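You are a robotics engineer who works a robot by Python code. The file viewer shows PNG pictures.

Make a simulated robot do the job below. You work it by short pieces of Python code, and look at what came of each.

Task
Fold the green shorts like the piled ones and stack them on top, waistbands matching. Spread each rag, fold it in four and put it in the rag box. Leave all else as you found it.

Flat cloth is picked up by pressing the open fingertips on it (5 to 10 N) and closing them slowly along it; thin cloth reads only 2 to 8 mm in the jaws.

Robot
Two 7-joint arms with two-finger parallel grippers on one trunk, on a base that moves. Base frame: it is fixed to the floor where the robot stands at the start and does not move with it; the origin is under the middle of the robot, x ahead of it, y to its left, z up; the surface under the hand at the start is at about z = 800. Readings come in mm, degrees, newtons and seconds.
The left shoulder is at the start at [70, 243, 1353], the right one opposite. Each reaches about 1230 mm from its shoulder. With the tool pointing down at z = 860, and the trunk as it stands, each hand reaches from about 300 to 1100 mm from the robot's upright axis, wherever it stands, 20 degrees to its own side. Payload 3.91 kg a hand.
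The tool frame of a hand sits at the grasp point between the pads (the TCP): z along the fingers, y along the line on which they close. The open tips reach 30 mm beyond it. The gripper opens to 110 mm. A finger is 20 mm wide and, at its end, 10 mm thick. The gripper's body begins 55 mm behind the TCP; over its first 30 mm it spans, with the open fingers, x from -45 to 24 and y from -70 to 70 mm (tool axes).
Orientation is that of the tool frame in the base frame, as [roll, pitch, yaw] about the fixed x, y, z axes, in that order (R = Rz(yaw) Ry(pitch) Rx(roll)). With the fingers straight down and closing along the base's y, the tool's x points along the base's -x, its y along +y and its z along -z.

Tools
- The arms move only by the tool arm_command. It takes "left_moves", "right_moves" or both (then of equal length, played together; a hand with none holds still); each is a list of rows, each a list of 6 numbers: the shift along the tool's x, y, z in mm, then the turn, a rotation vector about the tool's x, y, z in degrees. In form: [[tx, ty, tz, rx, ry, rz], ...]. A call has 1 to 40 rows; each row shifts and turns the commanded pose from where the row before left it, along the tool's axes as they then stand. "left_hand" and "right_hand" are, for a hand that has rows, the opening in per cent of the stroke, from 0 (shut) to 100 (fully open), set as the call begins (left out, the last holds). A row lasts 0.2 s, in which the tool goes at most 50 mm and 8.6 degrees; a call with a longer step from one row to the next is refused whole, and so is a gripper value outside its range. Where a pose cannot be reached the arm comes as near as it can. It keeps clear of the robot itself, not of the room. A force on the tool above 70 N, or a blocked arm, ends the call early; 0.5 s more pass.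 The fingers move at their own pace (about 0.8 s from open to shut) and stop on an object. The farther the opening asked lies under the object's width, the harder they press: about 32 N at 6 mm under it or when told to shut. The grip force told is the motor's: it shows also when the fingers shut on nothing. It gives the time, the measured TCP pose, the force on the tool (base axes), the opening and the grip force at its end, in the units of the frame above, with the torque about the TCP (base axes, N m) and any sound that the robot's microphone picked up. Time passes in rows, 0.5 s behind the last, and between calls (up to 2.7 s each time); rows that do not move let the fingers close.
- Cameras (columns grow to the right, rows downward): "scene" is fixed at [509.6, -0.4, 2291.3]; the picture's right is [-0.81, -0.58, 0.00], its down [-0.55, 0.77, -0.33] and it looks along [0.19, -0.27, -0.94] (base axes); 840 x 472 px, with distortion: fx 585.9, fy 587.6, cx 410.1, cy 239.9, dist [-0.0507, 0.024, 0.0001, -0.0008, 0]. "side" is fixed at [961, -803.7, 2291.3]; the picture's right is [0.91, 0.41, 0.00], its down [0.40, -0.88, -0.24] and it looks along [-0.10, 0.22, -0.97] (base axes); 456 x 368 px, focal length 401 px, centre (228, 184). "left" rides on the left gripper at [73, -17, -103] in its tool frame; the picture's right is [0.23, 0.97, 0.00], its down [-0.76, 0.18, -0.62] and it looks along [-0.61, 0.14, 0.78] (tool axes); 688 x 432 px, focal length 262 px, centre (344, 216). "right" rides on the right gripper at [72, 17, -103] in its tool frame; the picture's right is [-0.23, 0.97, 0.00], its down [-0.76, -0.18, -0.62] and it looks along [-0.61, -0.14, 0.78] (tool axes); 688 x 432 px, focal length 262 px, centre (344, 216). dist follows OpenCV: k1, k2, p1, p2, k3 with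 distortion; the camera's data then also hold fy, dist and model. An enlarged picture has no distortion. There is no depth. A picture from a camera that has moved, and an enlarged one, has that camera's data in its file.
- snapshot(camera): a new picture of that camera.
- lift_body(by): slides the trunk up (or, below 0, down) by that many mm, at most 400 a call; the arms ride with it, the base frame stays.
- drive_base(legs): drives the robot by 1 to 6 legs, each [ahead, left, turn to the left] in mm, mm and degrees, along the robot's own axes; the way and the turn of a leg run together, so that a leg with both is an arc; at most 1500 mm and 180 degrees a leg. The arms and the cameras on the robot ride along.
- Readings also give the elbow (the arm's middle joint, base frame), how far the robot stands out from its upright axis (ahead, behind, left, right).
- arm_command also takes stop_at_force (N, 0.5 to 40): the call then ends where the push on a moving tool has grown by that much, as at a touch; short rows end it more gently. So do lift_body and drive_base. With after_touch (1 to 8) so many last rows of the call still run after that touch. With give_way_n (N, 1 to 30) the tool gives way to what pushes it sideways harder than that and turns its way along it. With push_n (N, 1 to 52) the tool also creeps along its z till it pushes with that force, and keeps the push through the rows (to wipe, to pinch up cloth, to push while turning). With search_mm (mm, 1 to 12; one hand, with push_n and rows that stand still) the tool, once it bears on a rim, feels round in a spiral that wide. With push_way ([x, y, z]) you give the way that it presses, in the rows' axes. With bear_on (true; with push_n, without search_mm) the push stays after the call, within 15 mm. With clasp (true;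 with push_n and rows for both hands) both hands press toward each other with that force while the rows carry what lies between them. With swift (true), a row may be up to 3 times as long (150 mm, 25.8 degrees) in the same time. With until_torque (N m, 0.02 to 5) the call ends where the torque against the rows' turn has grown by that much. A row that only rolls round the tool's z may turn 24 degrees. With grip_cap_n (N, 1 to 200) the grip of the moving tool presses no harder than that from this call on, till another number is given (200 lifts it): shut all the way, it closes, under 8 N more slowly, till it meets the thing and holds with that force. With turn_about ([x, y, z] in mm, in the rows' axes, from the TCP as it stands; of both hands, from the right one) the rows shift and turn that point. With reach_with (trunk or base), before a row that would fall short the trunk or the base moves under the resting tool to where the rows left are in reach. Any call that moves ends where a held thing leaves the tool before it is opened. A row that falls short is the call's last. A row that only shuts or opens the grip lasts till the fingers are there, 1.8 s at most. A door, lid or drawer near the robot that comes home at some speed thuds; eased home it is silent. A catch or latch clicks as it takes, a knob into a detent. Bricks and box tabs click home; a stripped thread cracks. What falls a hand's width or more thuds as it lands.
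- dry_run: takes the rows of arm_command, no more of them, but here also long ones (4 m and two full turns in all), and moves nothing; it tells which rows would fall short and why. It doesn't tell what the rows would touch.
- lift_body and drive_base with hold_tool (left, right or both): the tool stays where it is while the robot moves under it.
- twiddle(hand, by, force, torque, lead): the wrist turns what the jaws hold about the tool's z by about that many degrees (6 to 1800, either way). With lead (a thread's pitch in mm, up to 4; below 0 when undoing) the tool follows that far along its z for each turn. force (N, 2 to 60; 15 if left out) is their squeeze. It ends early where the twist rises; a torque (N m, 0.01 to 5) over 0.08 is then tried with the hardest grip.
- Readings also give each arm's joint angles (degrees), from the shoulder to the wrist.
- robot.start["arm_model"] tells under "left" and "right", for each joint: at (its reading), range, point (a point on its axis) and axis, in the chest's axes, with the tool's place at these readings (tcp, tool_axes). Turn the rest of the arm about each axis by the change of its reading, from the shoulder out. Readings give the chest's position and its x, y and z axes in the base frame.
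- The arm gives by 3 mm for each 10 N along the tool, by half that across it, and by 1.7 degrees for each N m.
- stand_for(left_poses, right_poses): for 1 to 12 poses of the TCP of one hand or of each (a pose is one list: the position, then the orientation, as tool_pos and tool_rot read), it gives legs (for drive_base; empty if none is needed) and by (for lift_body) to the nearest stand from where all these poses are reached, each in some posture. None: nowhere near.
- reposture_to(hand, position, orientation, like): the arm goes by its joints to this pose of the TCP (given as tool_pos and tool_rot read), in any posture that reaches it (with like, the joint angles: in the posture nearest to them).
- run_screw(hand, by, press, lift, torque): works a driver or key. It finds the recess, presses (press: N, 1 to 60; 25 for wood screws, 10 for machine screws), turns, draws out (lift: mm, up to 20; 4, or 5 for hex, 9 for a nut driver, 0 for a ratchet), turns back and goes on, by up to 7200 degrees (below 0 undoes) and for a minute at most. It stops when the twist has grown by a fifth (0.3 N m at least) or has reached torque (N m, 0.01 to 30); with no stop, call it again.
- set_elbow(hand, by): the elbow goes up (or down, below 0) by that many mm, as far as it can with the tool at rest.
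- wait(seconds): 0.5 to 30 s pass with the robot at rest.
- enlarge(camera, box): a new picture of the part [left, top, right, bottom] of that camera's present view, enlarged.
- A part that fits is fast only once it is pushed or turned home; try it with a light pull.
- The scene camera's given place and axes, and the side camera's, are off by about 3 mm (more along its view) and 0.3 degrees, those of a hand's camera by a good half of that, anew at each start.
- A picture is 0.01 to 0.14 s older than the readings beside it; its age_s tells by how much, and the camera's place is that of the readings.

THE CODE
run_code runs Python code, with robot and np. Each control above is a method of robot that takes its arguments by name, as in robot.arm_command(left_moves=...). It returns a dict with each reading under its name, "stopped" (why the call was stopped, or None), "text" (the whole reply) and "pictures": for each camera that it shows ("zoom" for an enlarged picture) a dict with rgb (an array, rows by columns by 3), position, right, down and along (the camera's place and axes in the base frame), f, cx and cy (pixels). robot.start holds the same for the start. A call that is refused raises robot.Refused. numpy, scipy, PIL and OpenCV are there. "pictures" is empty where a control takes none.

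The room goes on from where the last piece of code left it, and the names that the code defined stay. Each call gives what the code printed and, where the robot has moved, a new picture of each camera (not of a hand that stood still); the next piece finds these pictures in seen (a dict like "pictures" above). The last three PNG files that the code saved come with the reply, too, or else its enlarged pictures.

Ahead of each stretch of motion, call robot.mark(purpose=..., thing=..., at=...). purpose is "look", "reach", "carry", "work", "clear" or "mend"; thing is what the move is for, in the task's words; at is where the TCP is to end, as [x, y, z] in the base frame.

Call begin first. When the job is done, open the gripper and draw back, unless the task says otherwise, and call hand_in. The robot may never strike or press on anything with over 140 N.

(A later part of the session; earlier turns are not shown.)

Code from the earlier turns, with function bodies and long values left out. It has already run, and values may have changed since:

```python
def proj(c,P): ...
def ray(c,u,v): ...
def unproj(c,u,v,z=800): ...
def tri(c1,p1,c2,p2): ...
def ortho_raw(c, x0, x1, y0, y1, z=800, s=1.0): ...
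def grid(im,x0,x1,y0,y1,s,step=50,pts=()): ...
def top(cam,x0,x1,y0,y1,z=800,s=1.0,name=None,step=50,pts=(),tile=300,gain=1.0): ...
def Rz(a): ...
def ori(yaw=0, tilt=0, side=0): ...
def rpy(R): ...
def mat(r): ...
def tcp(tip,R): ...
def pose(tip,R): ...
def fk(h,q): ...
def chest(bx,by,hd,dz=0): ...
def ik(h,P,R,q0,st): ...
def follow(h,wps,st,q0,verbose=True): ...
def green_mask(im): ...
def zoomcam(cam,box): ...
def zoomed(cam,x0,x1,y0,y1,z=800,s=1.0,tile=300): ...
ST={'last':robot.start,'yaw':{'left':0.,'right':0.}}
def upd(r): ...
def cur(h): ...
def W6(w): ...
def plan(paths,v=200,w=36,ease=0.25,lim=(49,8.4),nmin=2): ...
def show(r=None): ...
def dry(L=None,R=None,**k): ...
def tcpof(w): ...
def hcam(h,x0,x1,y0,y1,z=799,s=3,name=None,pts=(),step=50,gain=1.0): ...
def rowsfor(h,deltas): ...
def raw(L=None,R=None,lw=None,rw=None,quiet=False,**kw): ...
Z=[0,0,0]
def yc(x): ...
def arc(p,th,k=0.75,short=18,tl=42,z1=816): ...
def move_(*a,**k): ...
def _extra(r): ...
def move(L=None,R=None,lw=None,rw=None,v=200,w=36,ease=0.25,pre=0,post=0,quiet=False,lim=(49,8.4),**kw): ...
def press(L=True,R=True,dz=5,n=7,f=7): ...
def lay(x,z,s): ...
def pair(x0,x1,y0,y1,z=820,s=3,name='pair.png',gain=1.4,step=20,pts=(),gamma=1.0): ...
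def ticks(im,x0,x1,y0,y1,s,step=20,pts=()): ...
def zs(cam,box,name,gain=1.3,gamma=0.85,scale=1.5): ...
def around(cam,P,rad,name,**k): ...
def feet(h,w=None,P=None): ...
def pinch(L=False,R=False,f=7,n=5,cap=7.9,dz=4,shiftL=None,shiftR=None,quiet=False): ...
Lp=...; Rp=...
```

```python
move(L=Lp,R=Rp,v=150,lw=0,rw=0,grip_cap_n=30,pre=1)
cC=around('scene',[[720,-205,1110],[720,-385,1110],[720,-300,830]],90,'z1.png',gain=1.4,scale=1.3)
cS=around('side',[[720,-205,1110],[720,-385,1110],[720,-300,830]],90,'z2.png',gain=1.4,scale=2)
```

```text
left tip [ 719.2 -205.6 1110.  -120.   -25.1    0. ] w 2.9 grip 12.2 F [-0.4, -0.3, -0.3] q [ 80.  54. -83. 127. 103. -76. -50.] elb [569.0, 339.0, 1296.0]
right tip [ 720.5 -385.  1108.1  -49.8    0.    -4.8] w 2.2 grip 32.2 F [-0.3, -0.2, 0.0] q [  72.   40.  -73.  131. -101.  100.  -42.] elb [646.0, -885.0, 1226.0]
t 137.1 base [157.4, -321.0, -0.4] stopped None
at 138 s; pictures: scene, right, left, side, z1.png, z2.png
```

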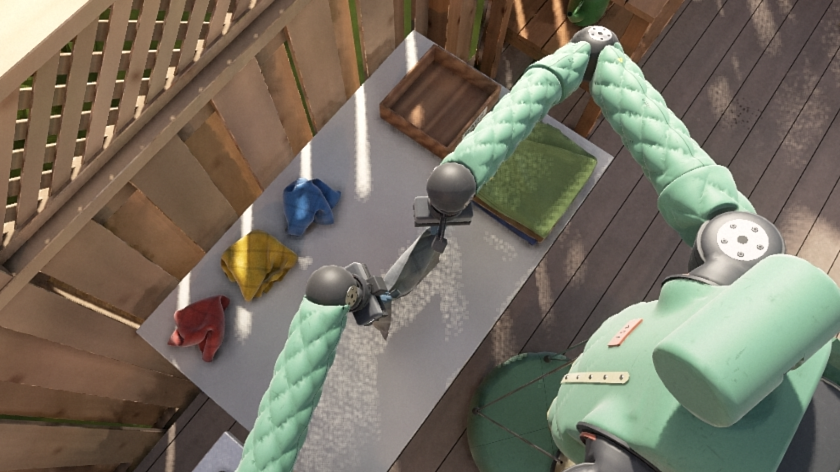

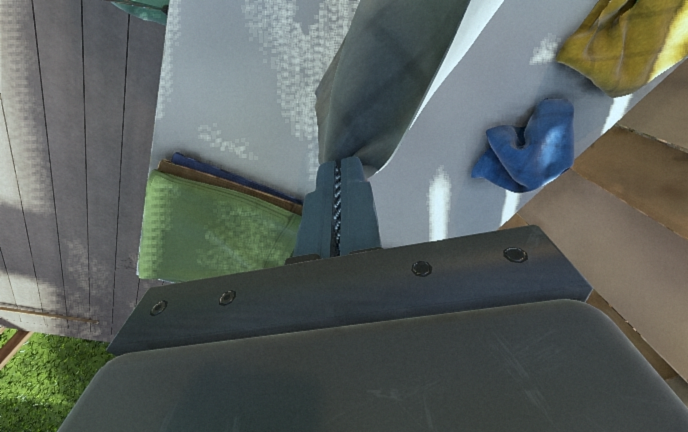

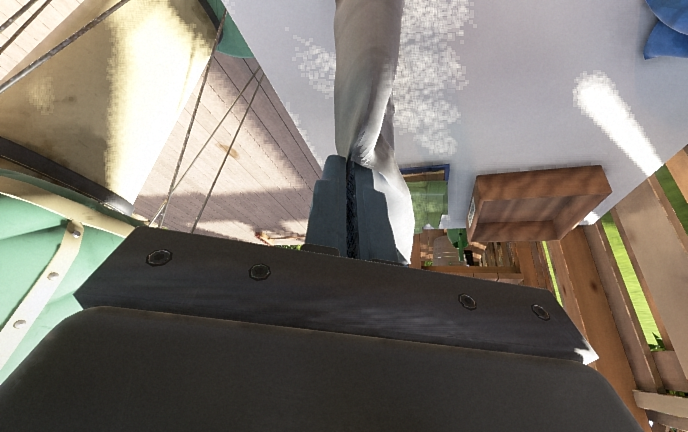

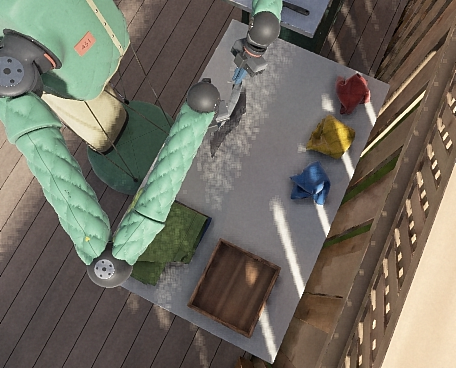

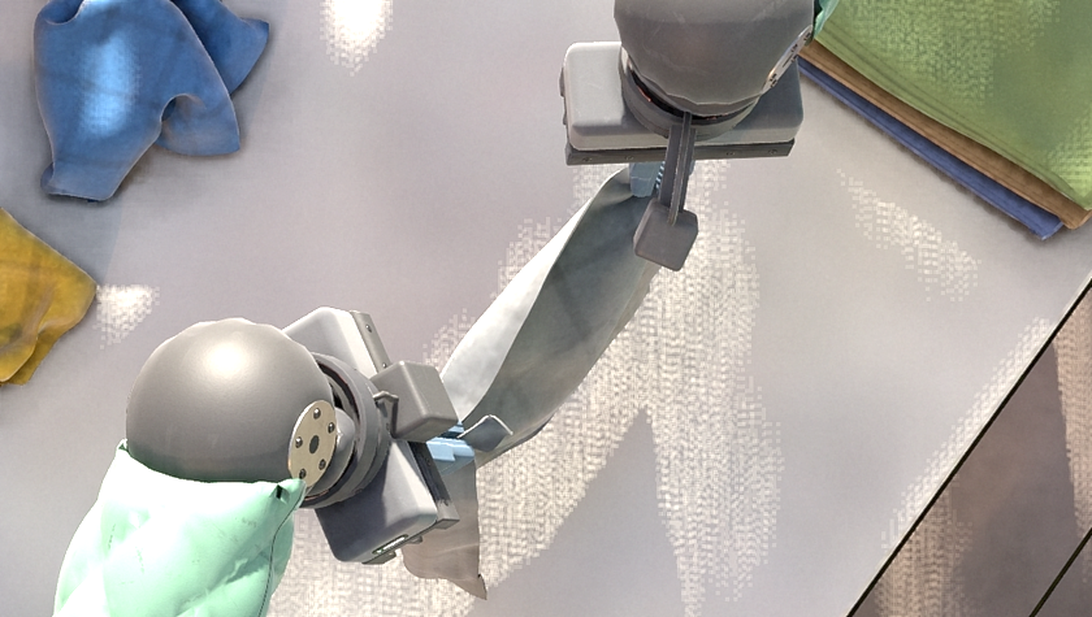

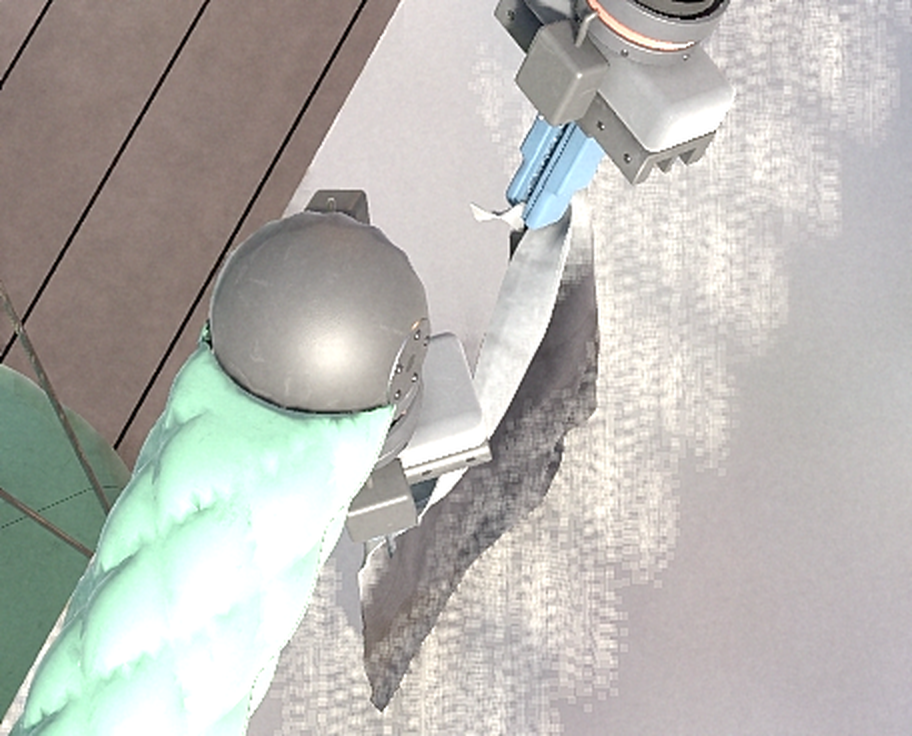

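```python
for z in (940,900,870,840):
    a=unproj(cC,487,597,z); b=unproj(cS,383,712,z); print(z,'L-bottom',a,proj(cS,a)[0],' R-bottom',b,proj(cC,b)[0],proj(seen['right'],b)[0])
```

```text
940 L-bottom [ 682.38 -177.02  940.  ] [483.08 282.22]  R-bottom [ 738.16 -430.96  940.  ] [660.27 204.39] [328.57 142.93]
900 L-bottom [ 687.38 -182.19  900.  ] [487.13 324.79]  R-bottom [ 731.54 -420.11  900.  ] [656.15 245.2 ] [326.35 121.51]
870 L-bottom [ 691.12 -186.07  870.  ] [490.04 355.36]  R-bottom [ 726.57 -411.97  870.  ] [653.18 274.6 ] [324.87 107.34]
840 L-bottom [ 694.87 -189.95  840.  ] [492.85 384.84]  R-bottom [ 721.6  -403.82  840.  ] [650.31 303.03] [323.54  94.53]
at 138 s; pictures: none, as the robot has not moved
```

```python
robot.mark(purpose='work',thing='grey rag',at=tcpof([930,-392,808,-47,0,0]))
Lp=[[722,-203,1062,-122,-25,0],[790,-200,975,-125,-25,0],[868,-198,885,-128,-24,0],[925,-198,822,-130,-22,0]]
Rp=[[722,-387,1062,-50,0,-3],[790,-390,975,-48,0,0],[868,-391,885,-47,0,0],[925,-391,820,-47,0,0]]
move(L=Lp,R=Rp,v=130)
pair(620,1000,-480,-110,z=805,s=2.0,name='pair.png',gain=1.5,gamma=0.8)
```

```text
left tip [ 925.9 -196.2  822.5 -129.9  -22.1   -0.1] w 2.9 grip 12.5 F [-0.3, -2.6, -0.5] q [ 67.  38. -90.  87.  94. -71. -85.] elb [643.0, 222.0, 1175.0]
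right tip [ 925.5 -391.4  819.8  -46.9    0.1   -0.2] w 2.2 grip 31.8 F [-0.3, 1.7, 0.4] q [  62.   31.  -84.   93. -115.   82.  -71.] elb [652.0, -813.0, 1126.0]
t 142.2 base [157.4, -321.0, -0.4] stopped None
at 142 s; pictures: scene, right, left, side, pair.png
```

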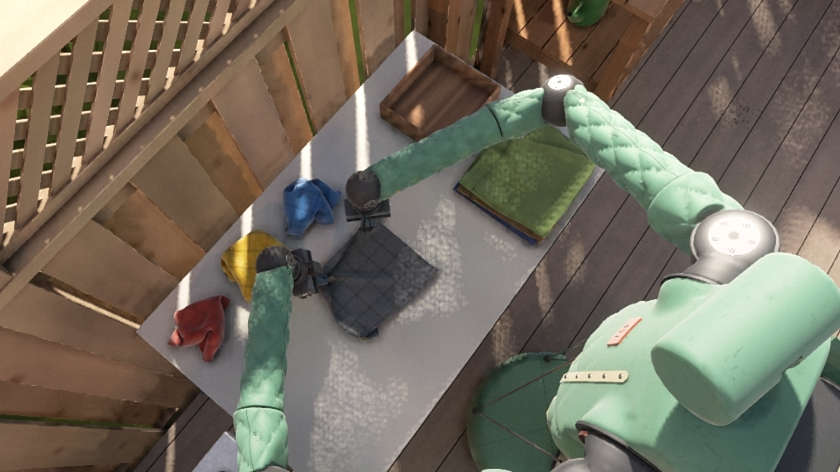

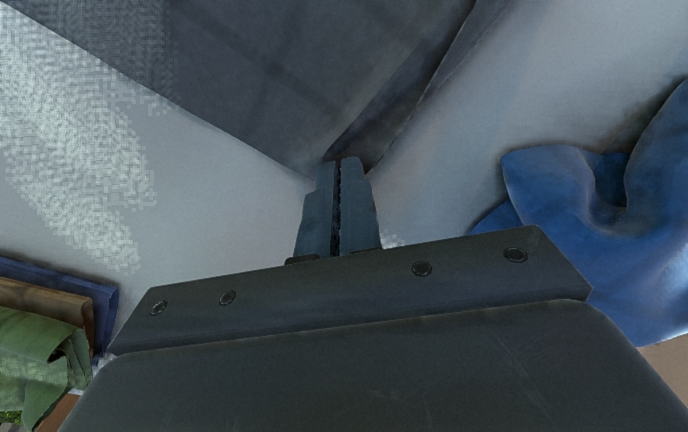

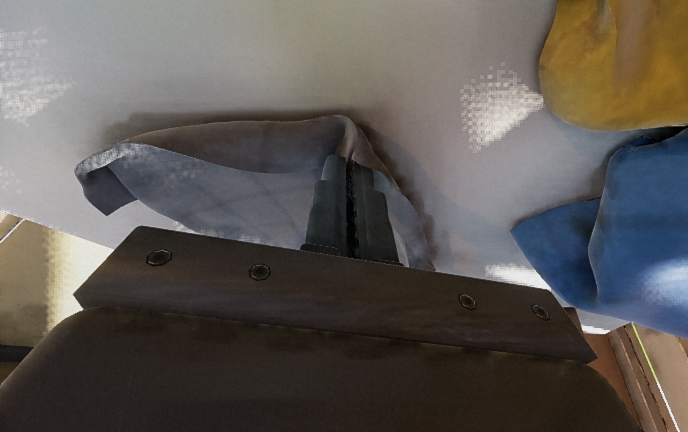

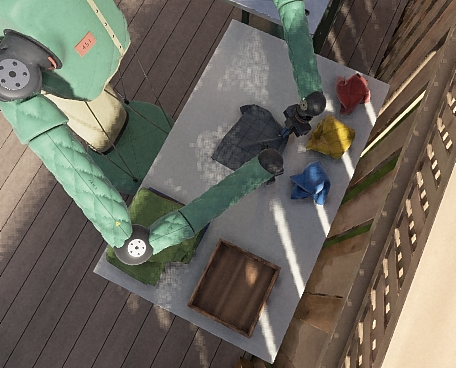

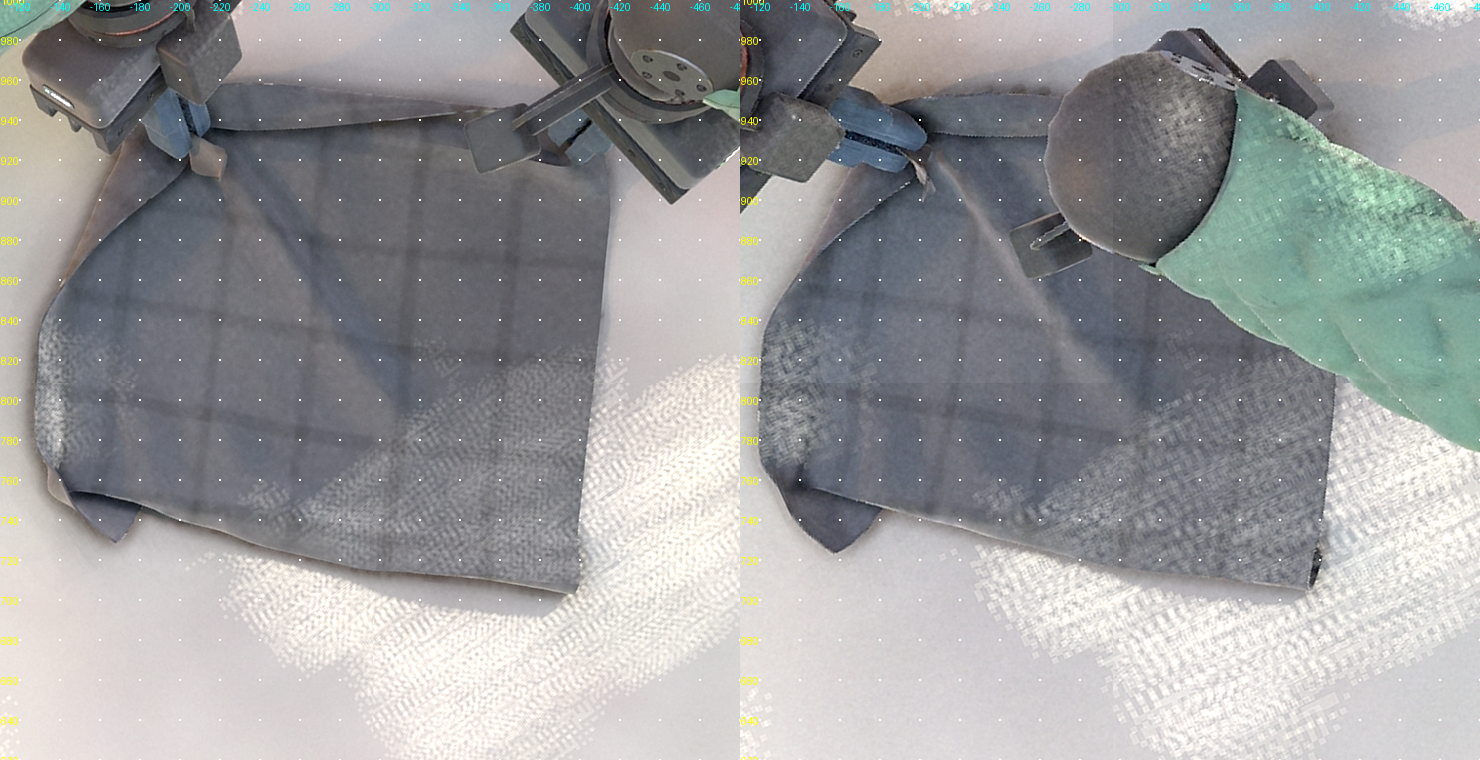

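```python
robot.mark(purpose='mend',thing='grey rag',at=tcpof([925,-388,1105,-25,0,0]))
Lp=[[920,-199,950,-145,-15,0],[925,-200,1105,-165,-8,0]]
Rp=[[920,-389,950,-38,0,0],[925,-388,1105,-25,0,0]]
dry(L=Lp,R=Rp,v=150)
move(L=Lp,R=Rp,v=150)
cC=around('scene',[[925,-205,1110],[925,-385,1110],[925,-300,830]],90,'z1.png',gain=1.4,scale=1.3)
cS=around('side',[[925,-205,1110],[925,-385,1110],[925,-300,830]],90,'z2.png',gain=1.4,scale=2)
```

```text
10 every row is in reach
left tip [ 924.6 -201.6 1105.2 -164.9   -8.     0.4] w 2.9 grip 12.3 F [-0.1, -0.4, -0.5] q [  88.   39.  -89.  101.   95.  -92. -103.] elb [674.0, 228.0, 1331.0]
right tip [ 924.7 -386.8 1105.2  -25.2   -0.2    0.3] w 2.2 grip 32.2 F [-0.2, -0.3, 0.0] q [ 78.  33. -77. 103. -99.  99. -87.] elb [691.0, -830.0, 1262.0]
t 145.3 base [157.4, -321.0, -0.4] stopped None
at 146 s; pictures: scene, right, left, side, z1.png, z2.png
```

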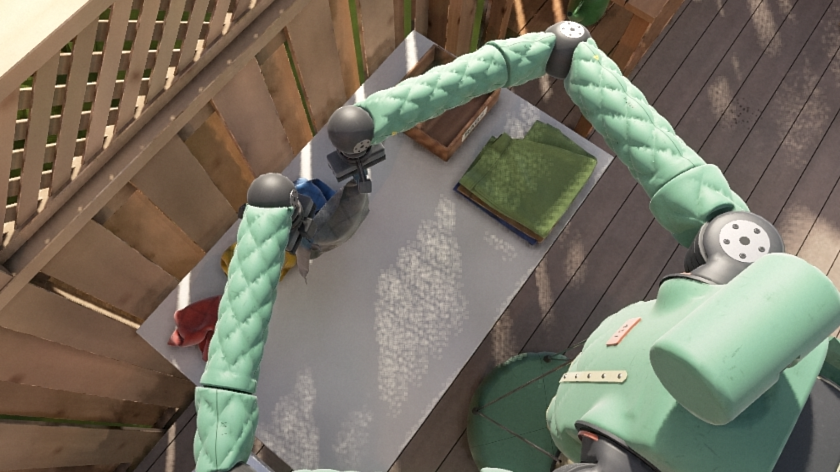

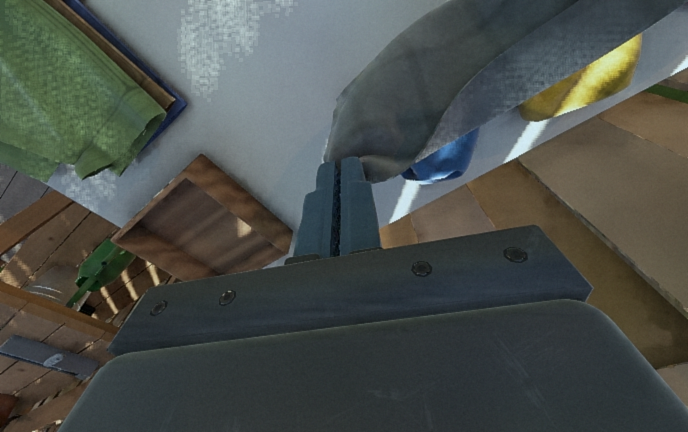

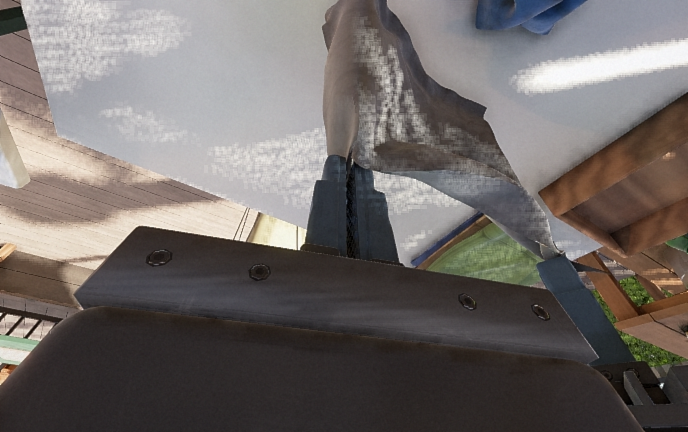

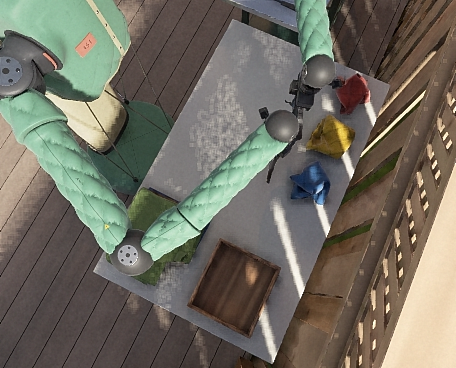

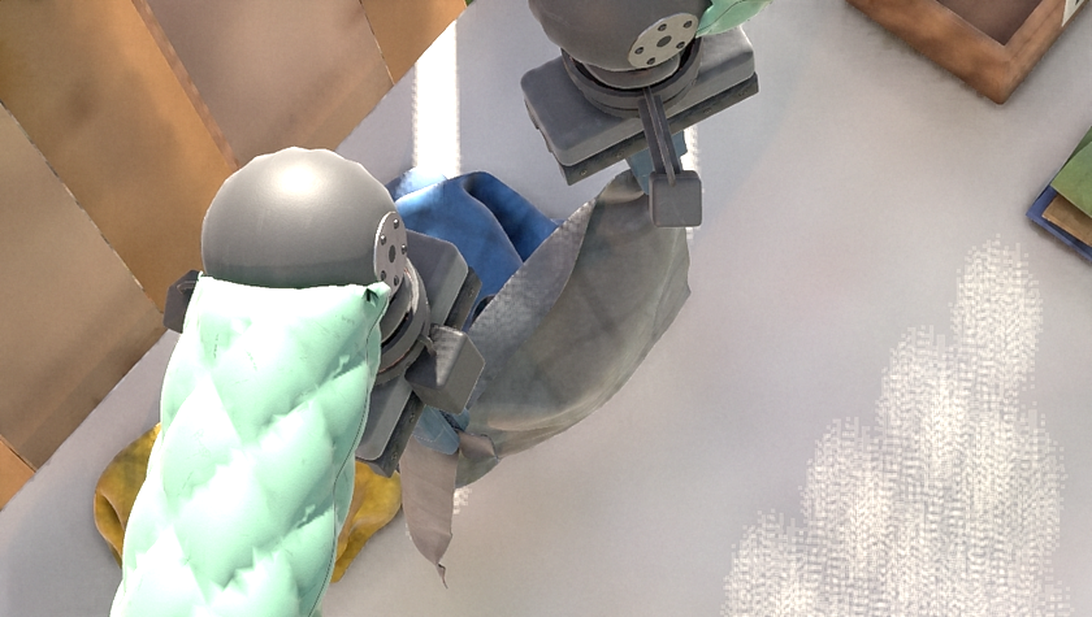

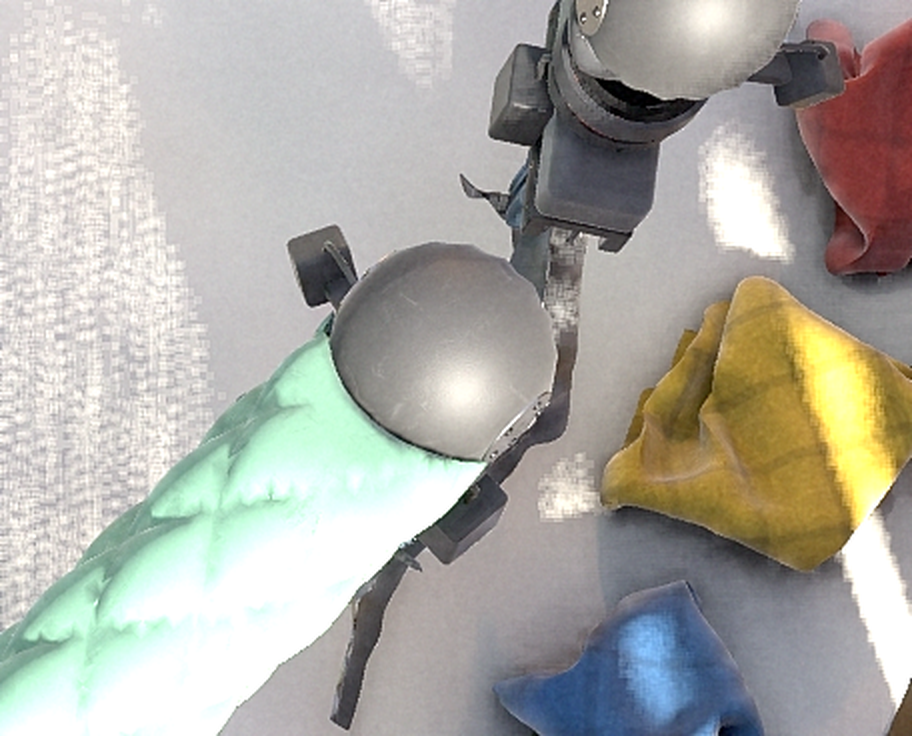

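```python
cL=zs('left',[290,0,580,270],'z1.png',gain=1.3,scale=1.9)
cR=zs('right',[300,0,600,200],'z2.png',gain=1.5,scale=1.5)
print(tri(cC,(691,291),cS,(341,727)))
print(tri(seen['left'],(487,108),cS,(341,727)),tri(seen['left'],(487,108),cC,(691,291)))
for z in (900,870,840,820): 
    a=unproj(cC,445,587,z); print(z,a,proj(cL,a)[0],proj(cS,a)[0])
```

```text
(array([ 943.19, -413.86,  863.24]), np.float64(0.6321762682412988))
(array([ 947.63, -409.1 ,  843.55]), np.float64(8.932027929239988)) (array([ 951.36, -421.65,  828.88]), np.float64(5.4100564163808835))
900 [ 936.24 -159.07  900.  ] [308.36  88.71] [513.39 305.86]
870 [ 945.35 -162.45  870.  ] [335.47  48.58] [517.69 337.81]
840 [ 954.46 -165.83  840.  ] [359.74  12.65] [521.84 368.62]
820 [ 960.54 -168.08  820.  ] [374.56  -9.28] [524.52 388.56]
at 148 s; pictures: z1.png, z2.png
```

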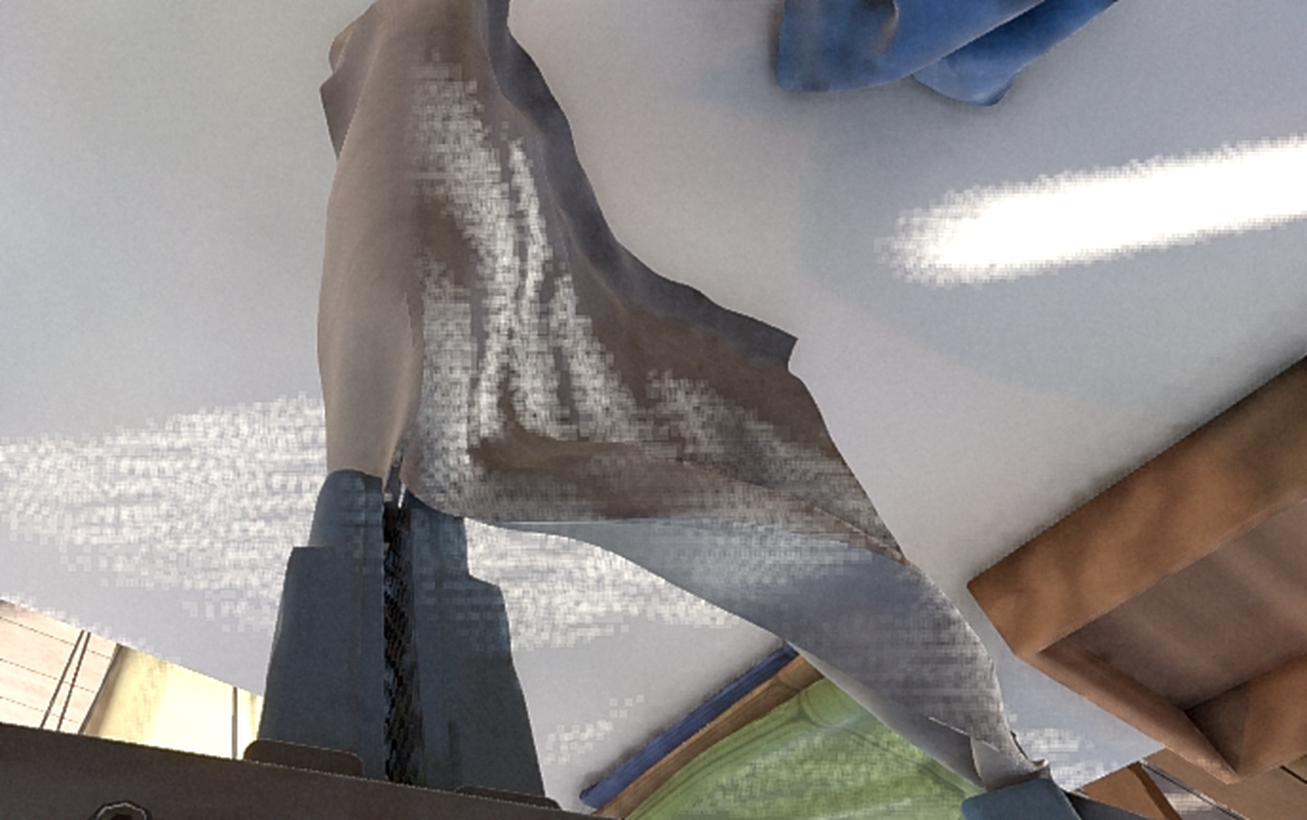

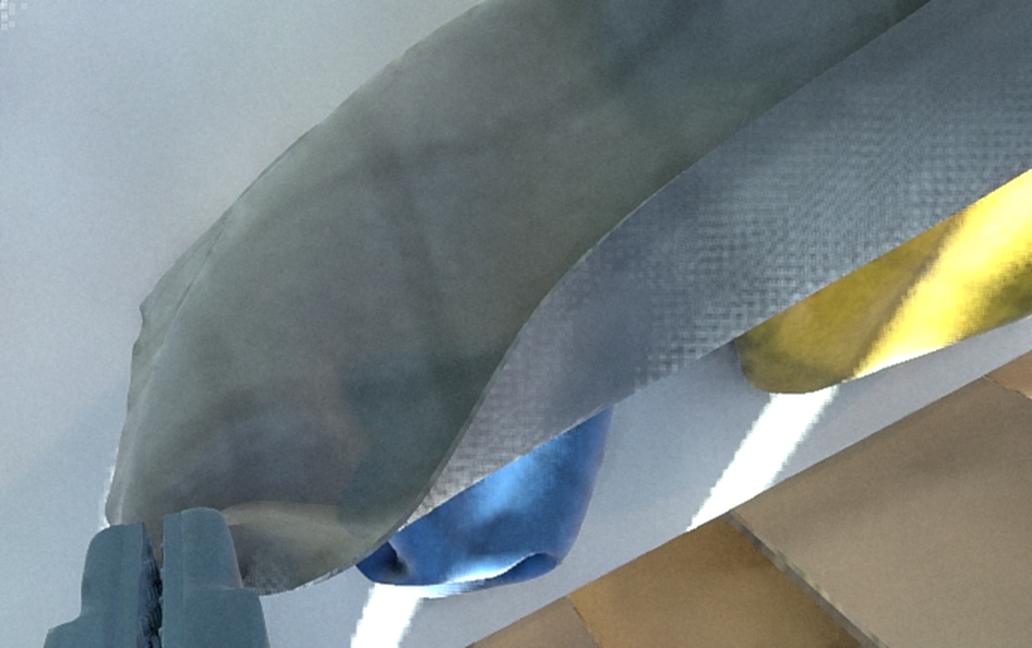

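```python
robot.mark(purpose='work',thing='grey rag',at=tcpof([650,-386,816,35,-28,0]))
Lp=[[905,-200,1072,-170,-6,0],[858,-200,1035,-178,-4,0],[780,-200,962,-190,0,0],[705,-200,880,-203,0,0],[650,-200,812,-212,0,0]]
Rp=[[905,-387,1072,-18,-3,0],[858,-387,1035,-8,-6,0],[780,-387,962,8,-14,0],[705,-386,882,24,-22,0],[650,-385,818,35,-28,0]]
dry(L=Lp,R=Rp,v=130)
```

```text
16 every row is in reach
at 148 s; pictures: scene, side
```

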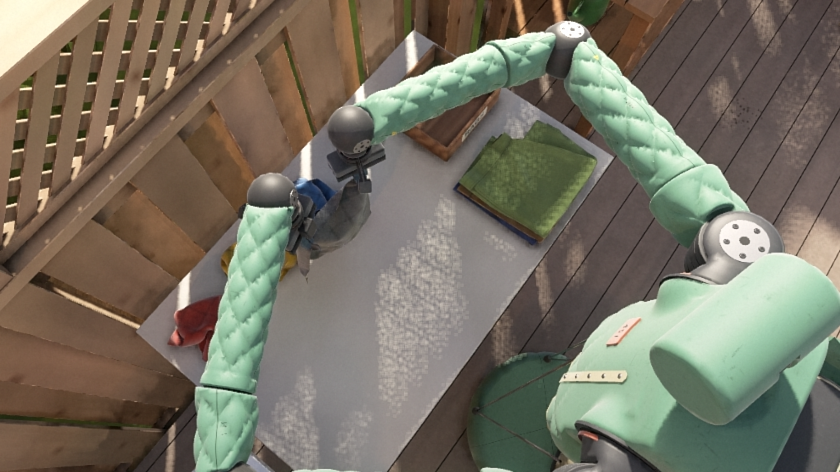

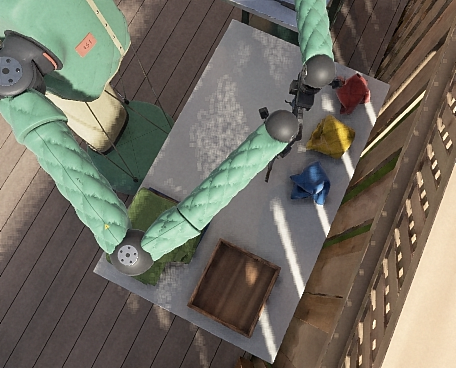

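```python
move(L=Lp,R=Rp,v=130)
pair(590,970,-480,-110,z=805,s=2.0,name='pair.png',gain=1.5,gamma=0.8)
```

```text
left tip [ 651.1 -199.3  810.8 -212.     0.     0.1] w 2.9 grip 12.7 F [-0.3, 0.0, 0.0] q [  69.   45. -108.  127.   57.  -74. -122.] elb [607.0, 275.0, 1189.0]
right tip [ 649.  -385.1  818.5   34.6  -27.9   -0.4] w 1.9 grip 32.0 F [-0.7, -0.3, 0.6] q [  56.   47. -102.  133. -158.   67. -115.] elb [550.0, -935.0, 1119.0]
t 152.7 base [157.4, -321.0, -0.4] stopped None
at 153 s; pictures: scene, right, left, side, pair.png
```

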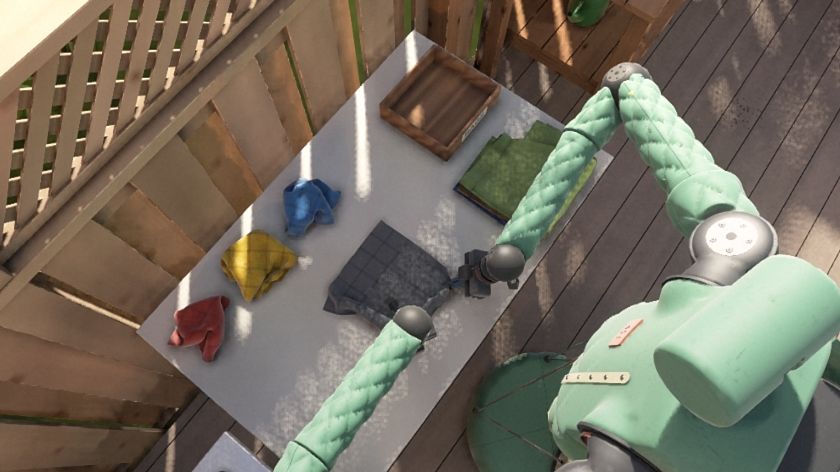

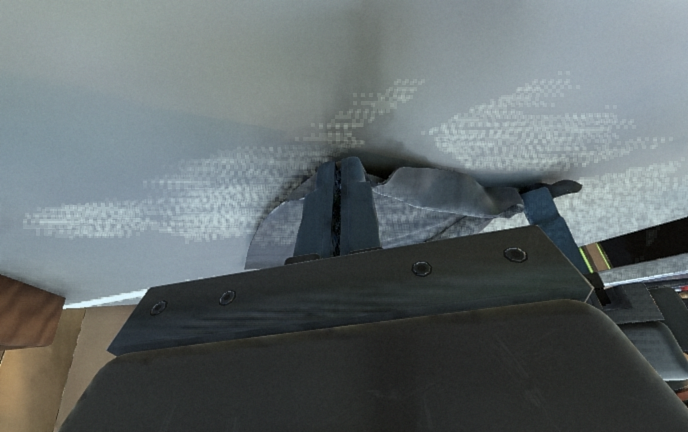

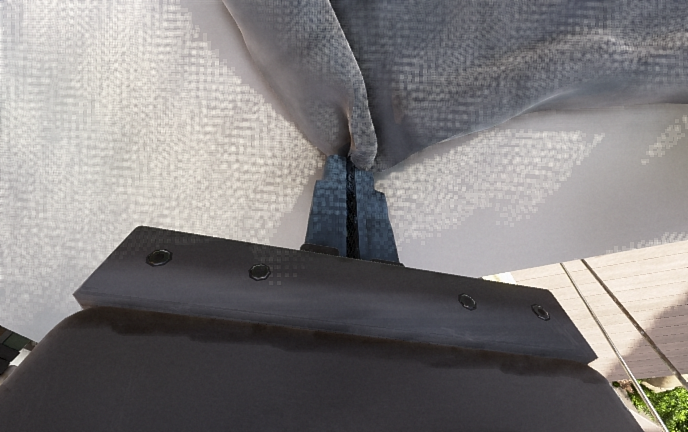

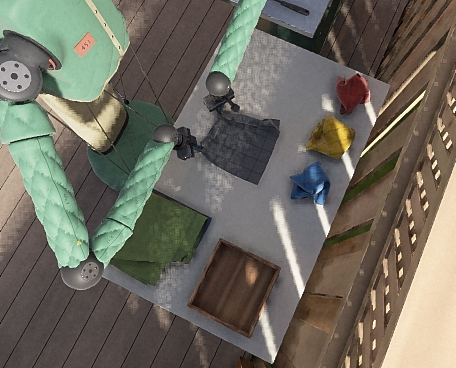

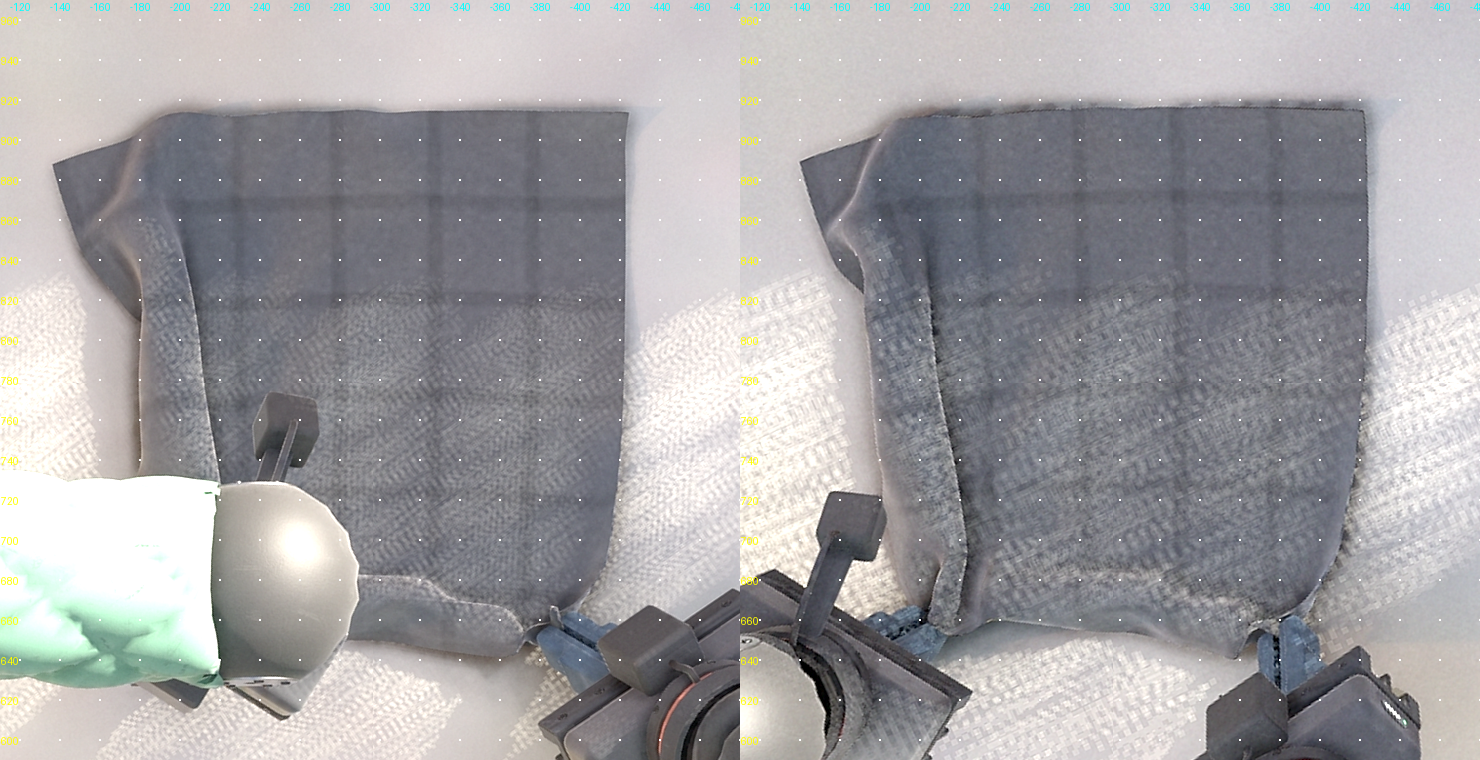

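```python
move(L=[[640,-184,805,-215,0,0]],R=[[642,-386,812,40,-28,0]],v=60,quiet=True)
robot.mark(purpose='clear',thing='grey rag',at=tcpof([660,-90,900,-180,0,0]))
move(L=[[618,-160,808,-215,0,0],[610,-130,850,-205,0,0],[660,-70,900,-180,0,0]],R=[[615,-412,813,40,-25,0],[600,-440,850,30,-15,0],[660,-500,900,0,0,0]],lw=55,rw=45,pre=2,v=110,w=40)
pair(590,970,-480,-90,z=805,s=1.95,name='pair.png',gain=1.5,gamma=0.8)
```

```text
left tip [ 659.8  -69.6  899.3 -179.9    0.3   -0.2] w 55.0 grip 0.0 F [0.0, -0.3, -0.2] q [  72.   63. -101.  134.   64.  -76. -105.] elb [490.0, 386.0, 1256.1]
right tip [ 659.1 -499.3  900.3    0.1   -0.4    0.1] w 44.8 grip 0.0 F [-0.5, -0.4, 0.2] q [  64.   54.  -92.  133. -118.   84.  -99.] elb [536.0, -982.0, 1194.0]
t 158.2 base [157.4, -321.0, -0.4] stopped None
at 158 s; pictures: scene, right, left, side, pair.png
```

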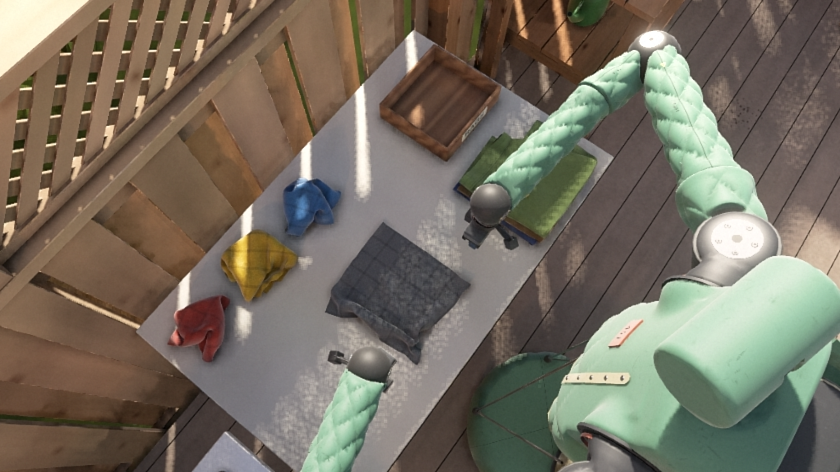

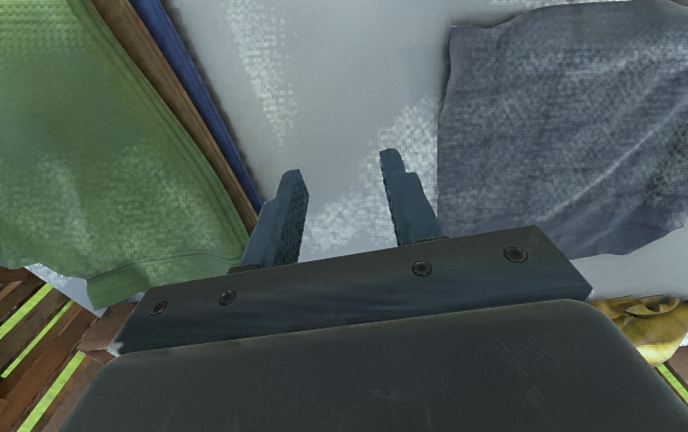

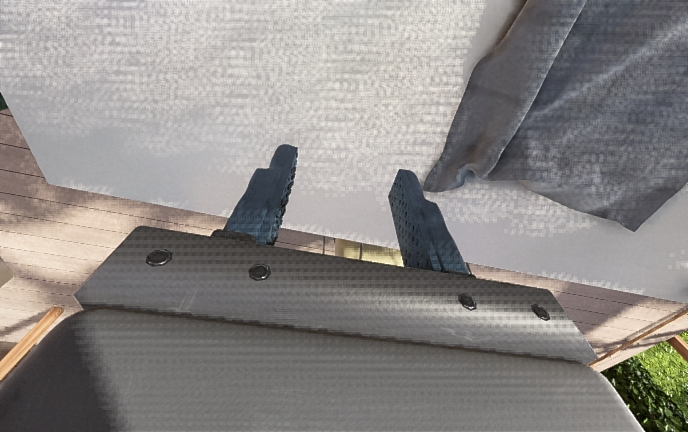

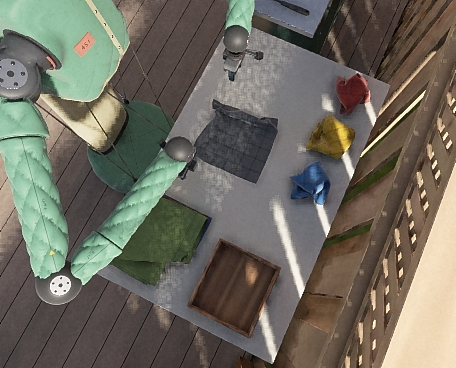

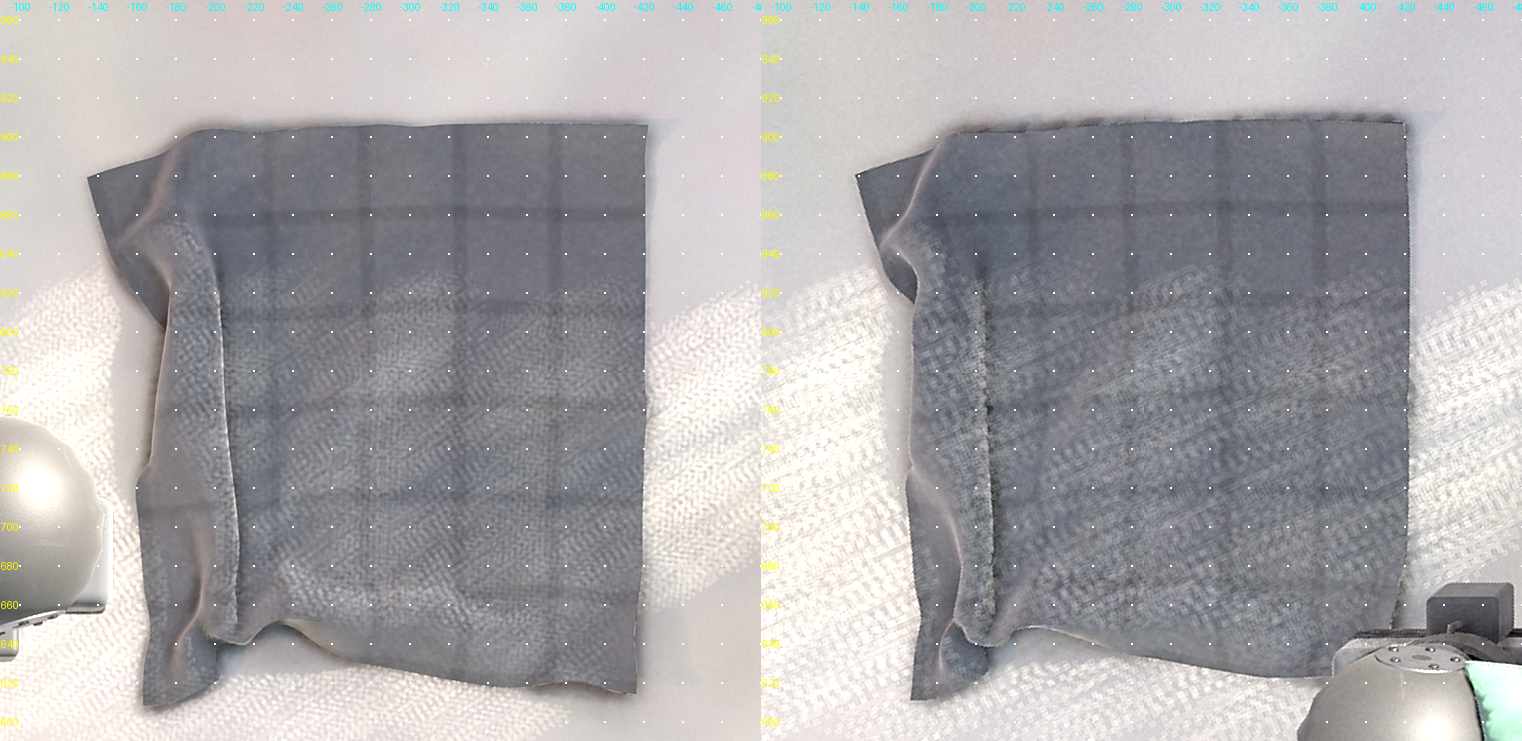

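```python
robot.mark(purpose='work',thing='grey rag',at=tcpof([753,-125,803,-90,0,0]))
Lp=[[735,-150,870,-110,0,0],[755,-174,830,-90,0,0],[755,-174,810,-90,0,0]]
Rp=[[740,-425,870,-70,0,0],[760,-404,830,-90,0,0],[760,-404,808,-90,0,0]]
move(L=Lp,R=Rp,lw=110,rw=50,v=150,w=40,quiet=True)
rows=[[0,0,-4]]+[Z]*5
r=raw(L=rows+[[0,7,0]]*7+[Z],R=rows+[Z]*8,push_n=4)
pair(590,970,-480,-90,z=805,s=1.95,name='pair.png',gain=1.5,gamma=0.8)
```

```text
left tip [ 754.8 -126.6  802.2  -90.4   -0.3   -0.1] w 109.4 grip 0.0 F [-0.4, -4.2, 3.8] q [ 61.  51. -93. 117.  61. -76. -20.] elb [553.0, 315.0, 1164.0]
right tip [ 760.  -403.1  801.7  -89.5    0.1    0.2] w 49.6 grip 0.0 F [0.1, 1.4, 3.2] q [  53.   38.  -83.  113. -123.   86.  -17.] elb [583.0, -873.0, 1079.0]
t 165.6 base [157.4, -321.0, -0.4] stopped None
at 166 s; pictures: scene, right, left, side, pair.png
```

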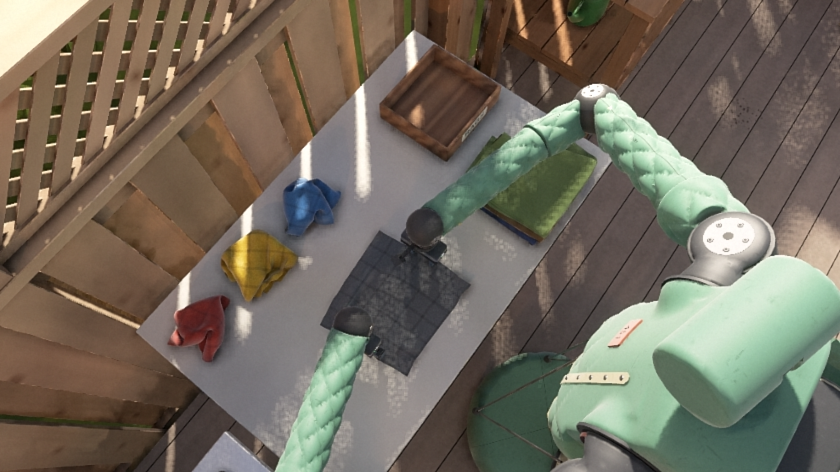

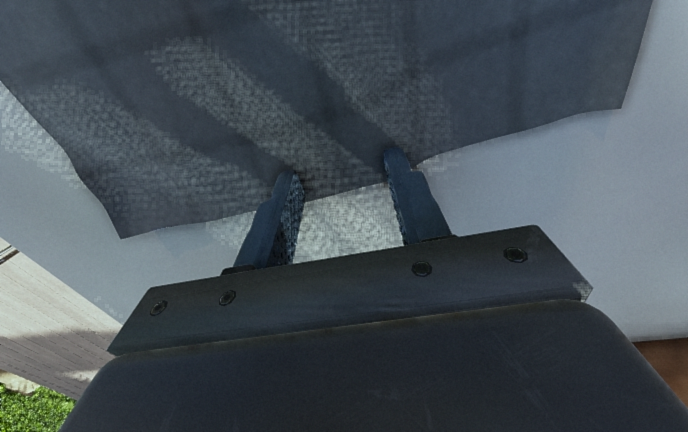

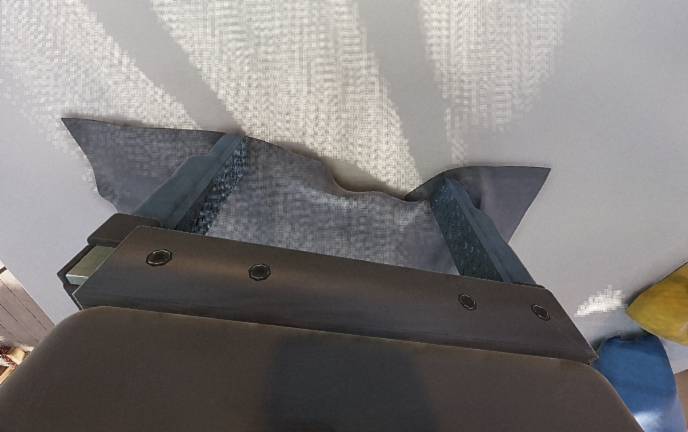

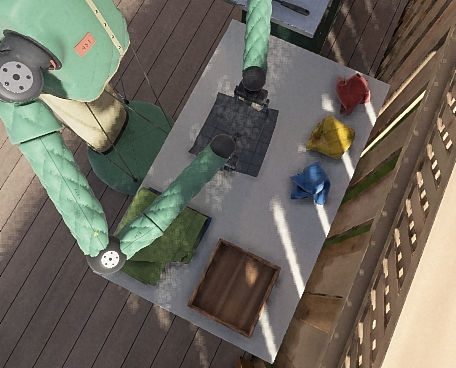

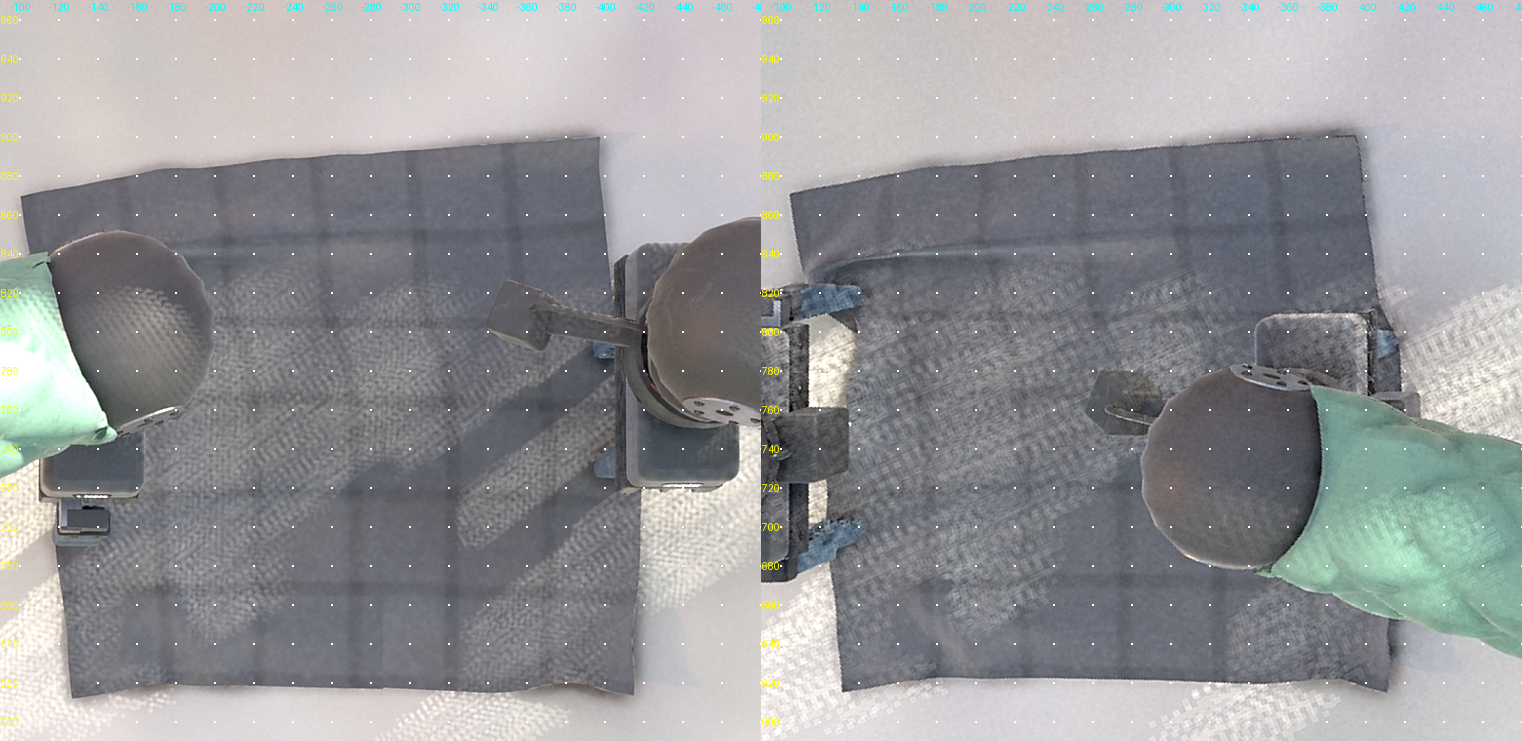

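```python
robot.mark(purpose='reach',thing='grey rag',at=tcpof([748,-145,803,-90,0,0]))
move(L=[[754,-130,826,-90,0,0]],R=[[760,-402,822,-90,0,0]],v=70,quiet=True)
pair(590,930,-450,-80,z=802,s=2.05,name='pair.png',gain=1.5,gamma=0.8)
hcam('left',590,930,-300,-60,z=802,s=2.5,step=20,gain=1.3);
```

```text
at 167 s; pictures: scene, right, left, side, pair.png, h_left.png
```

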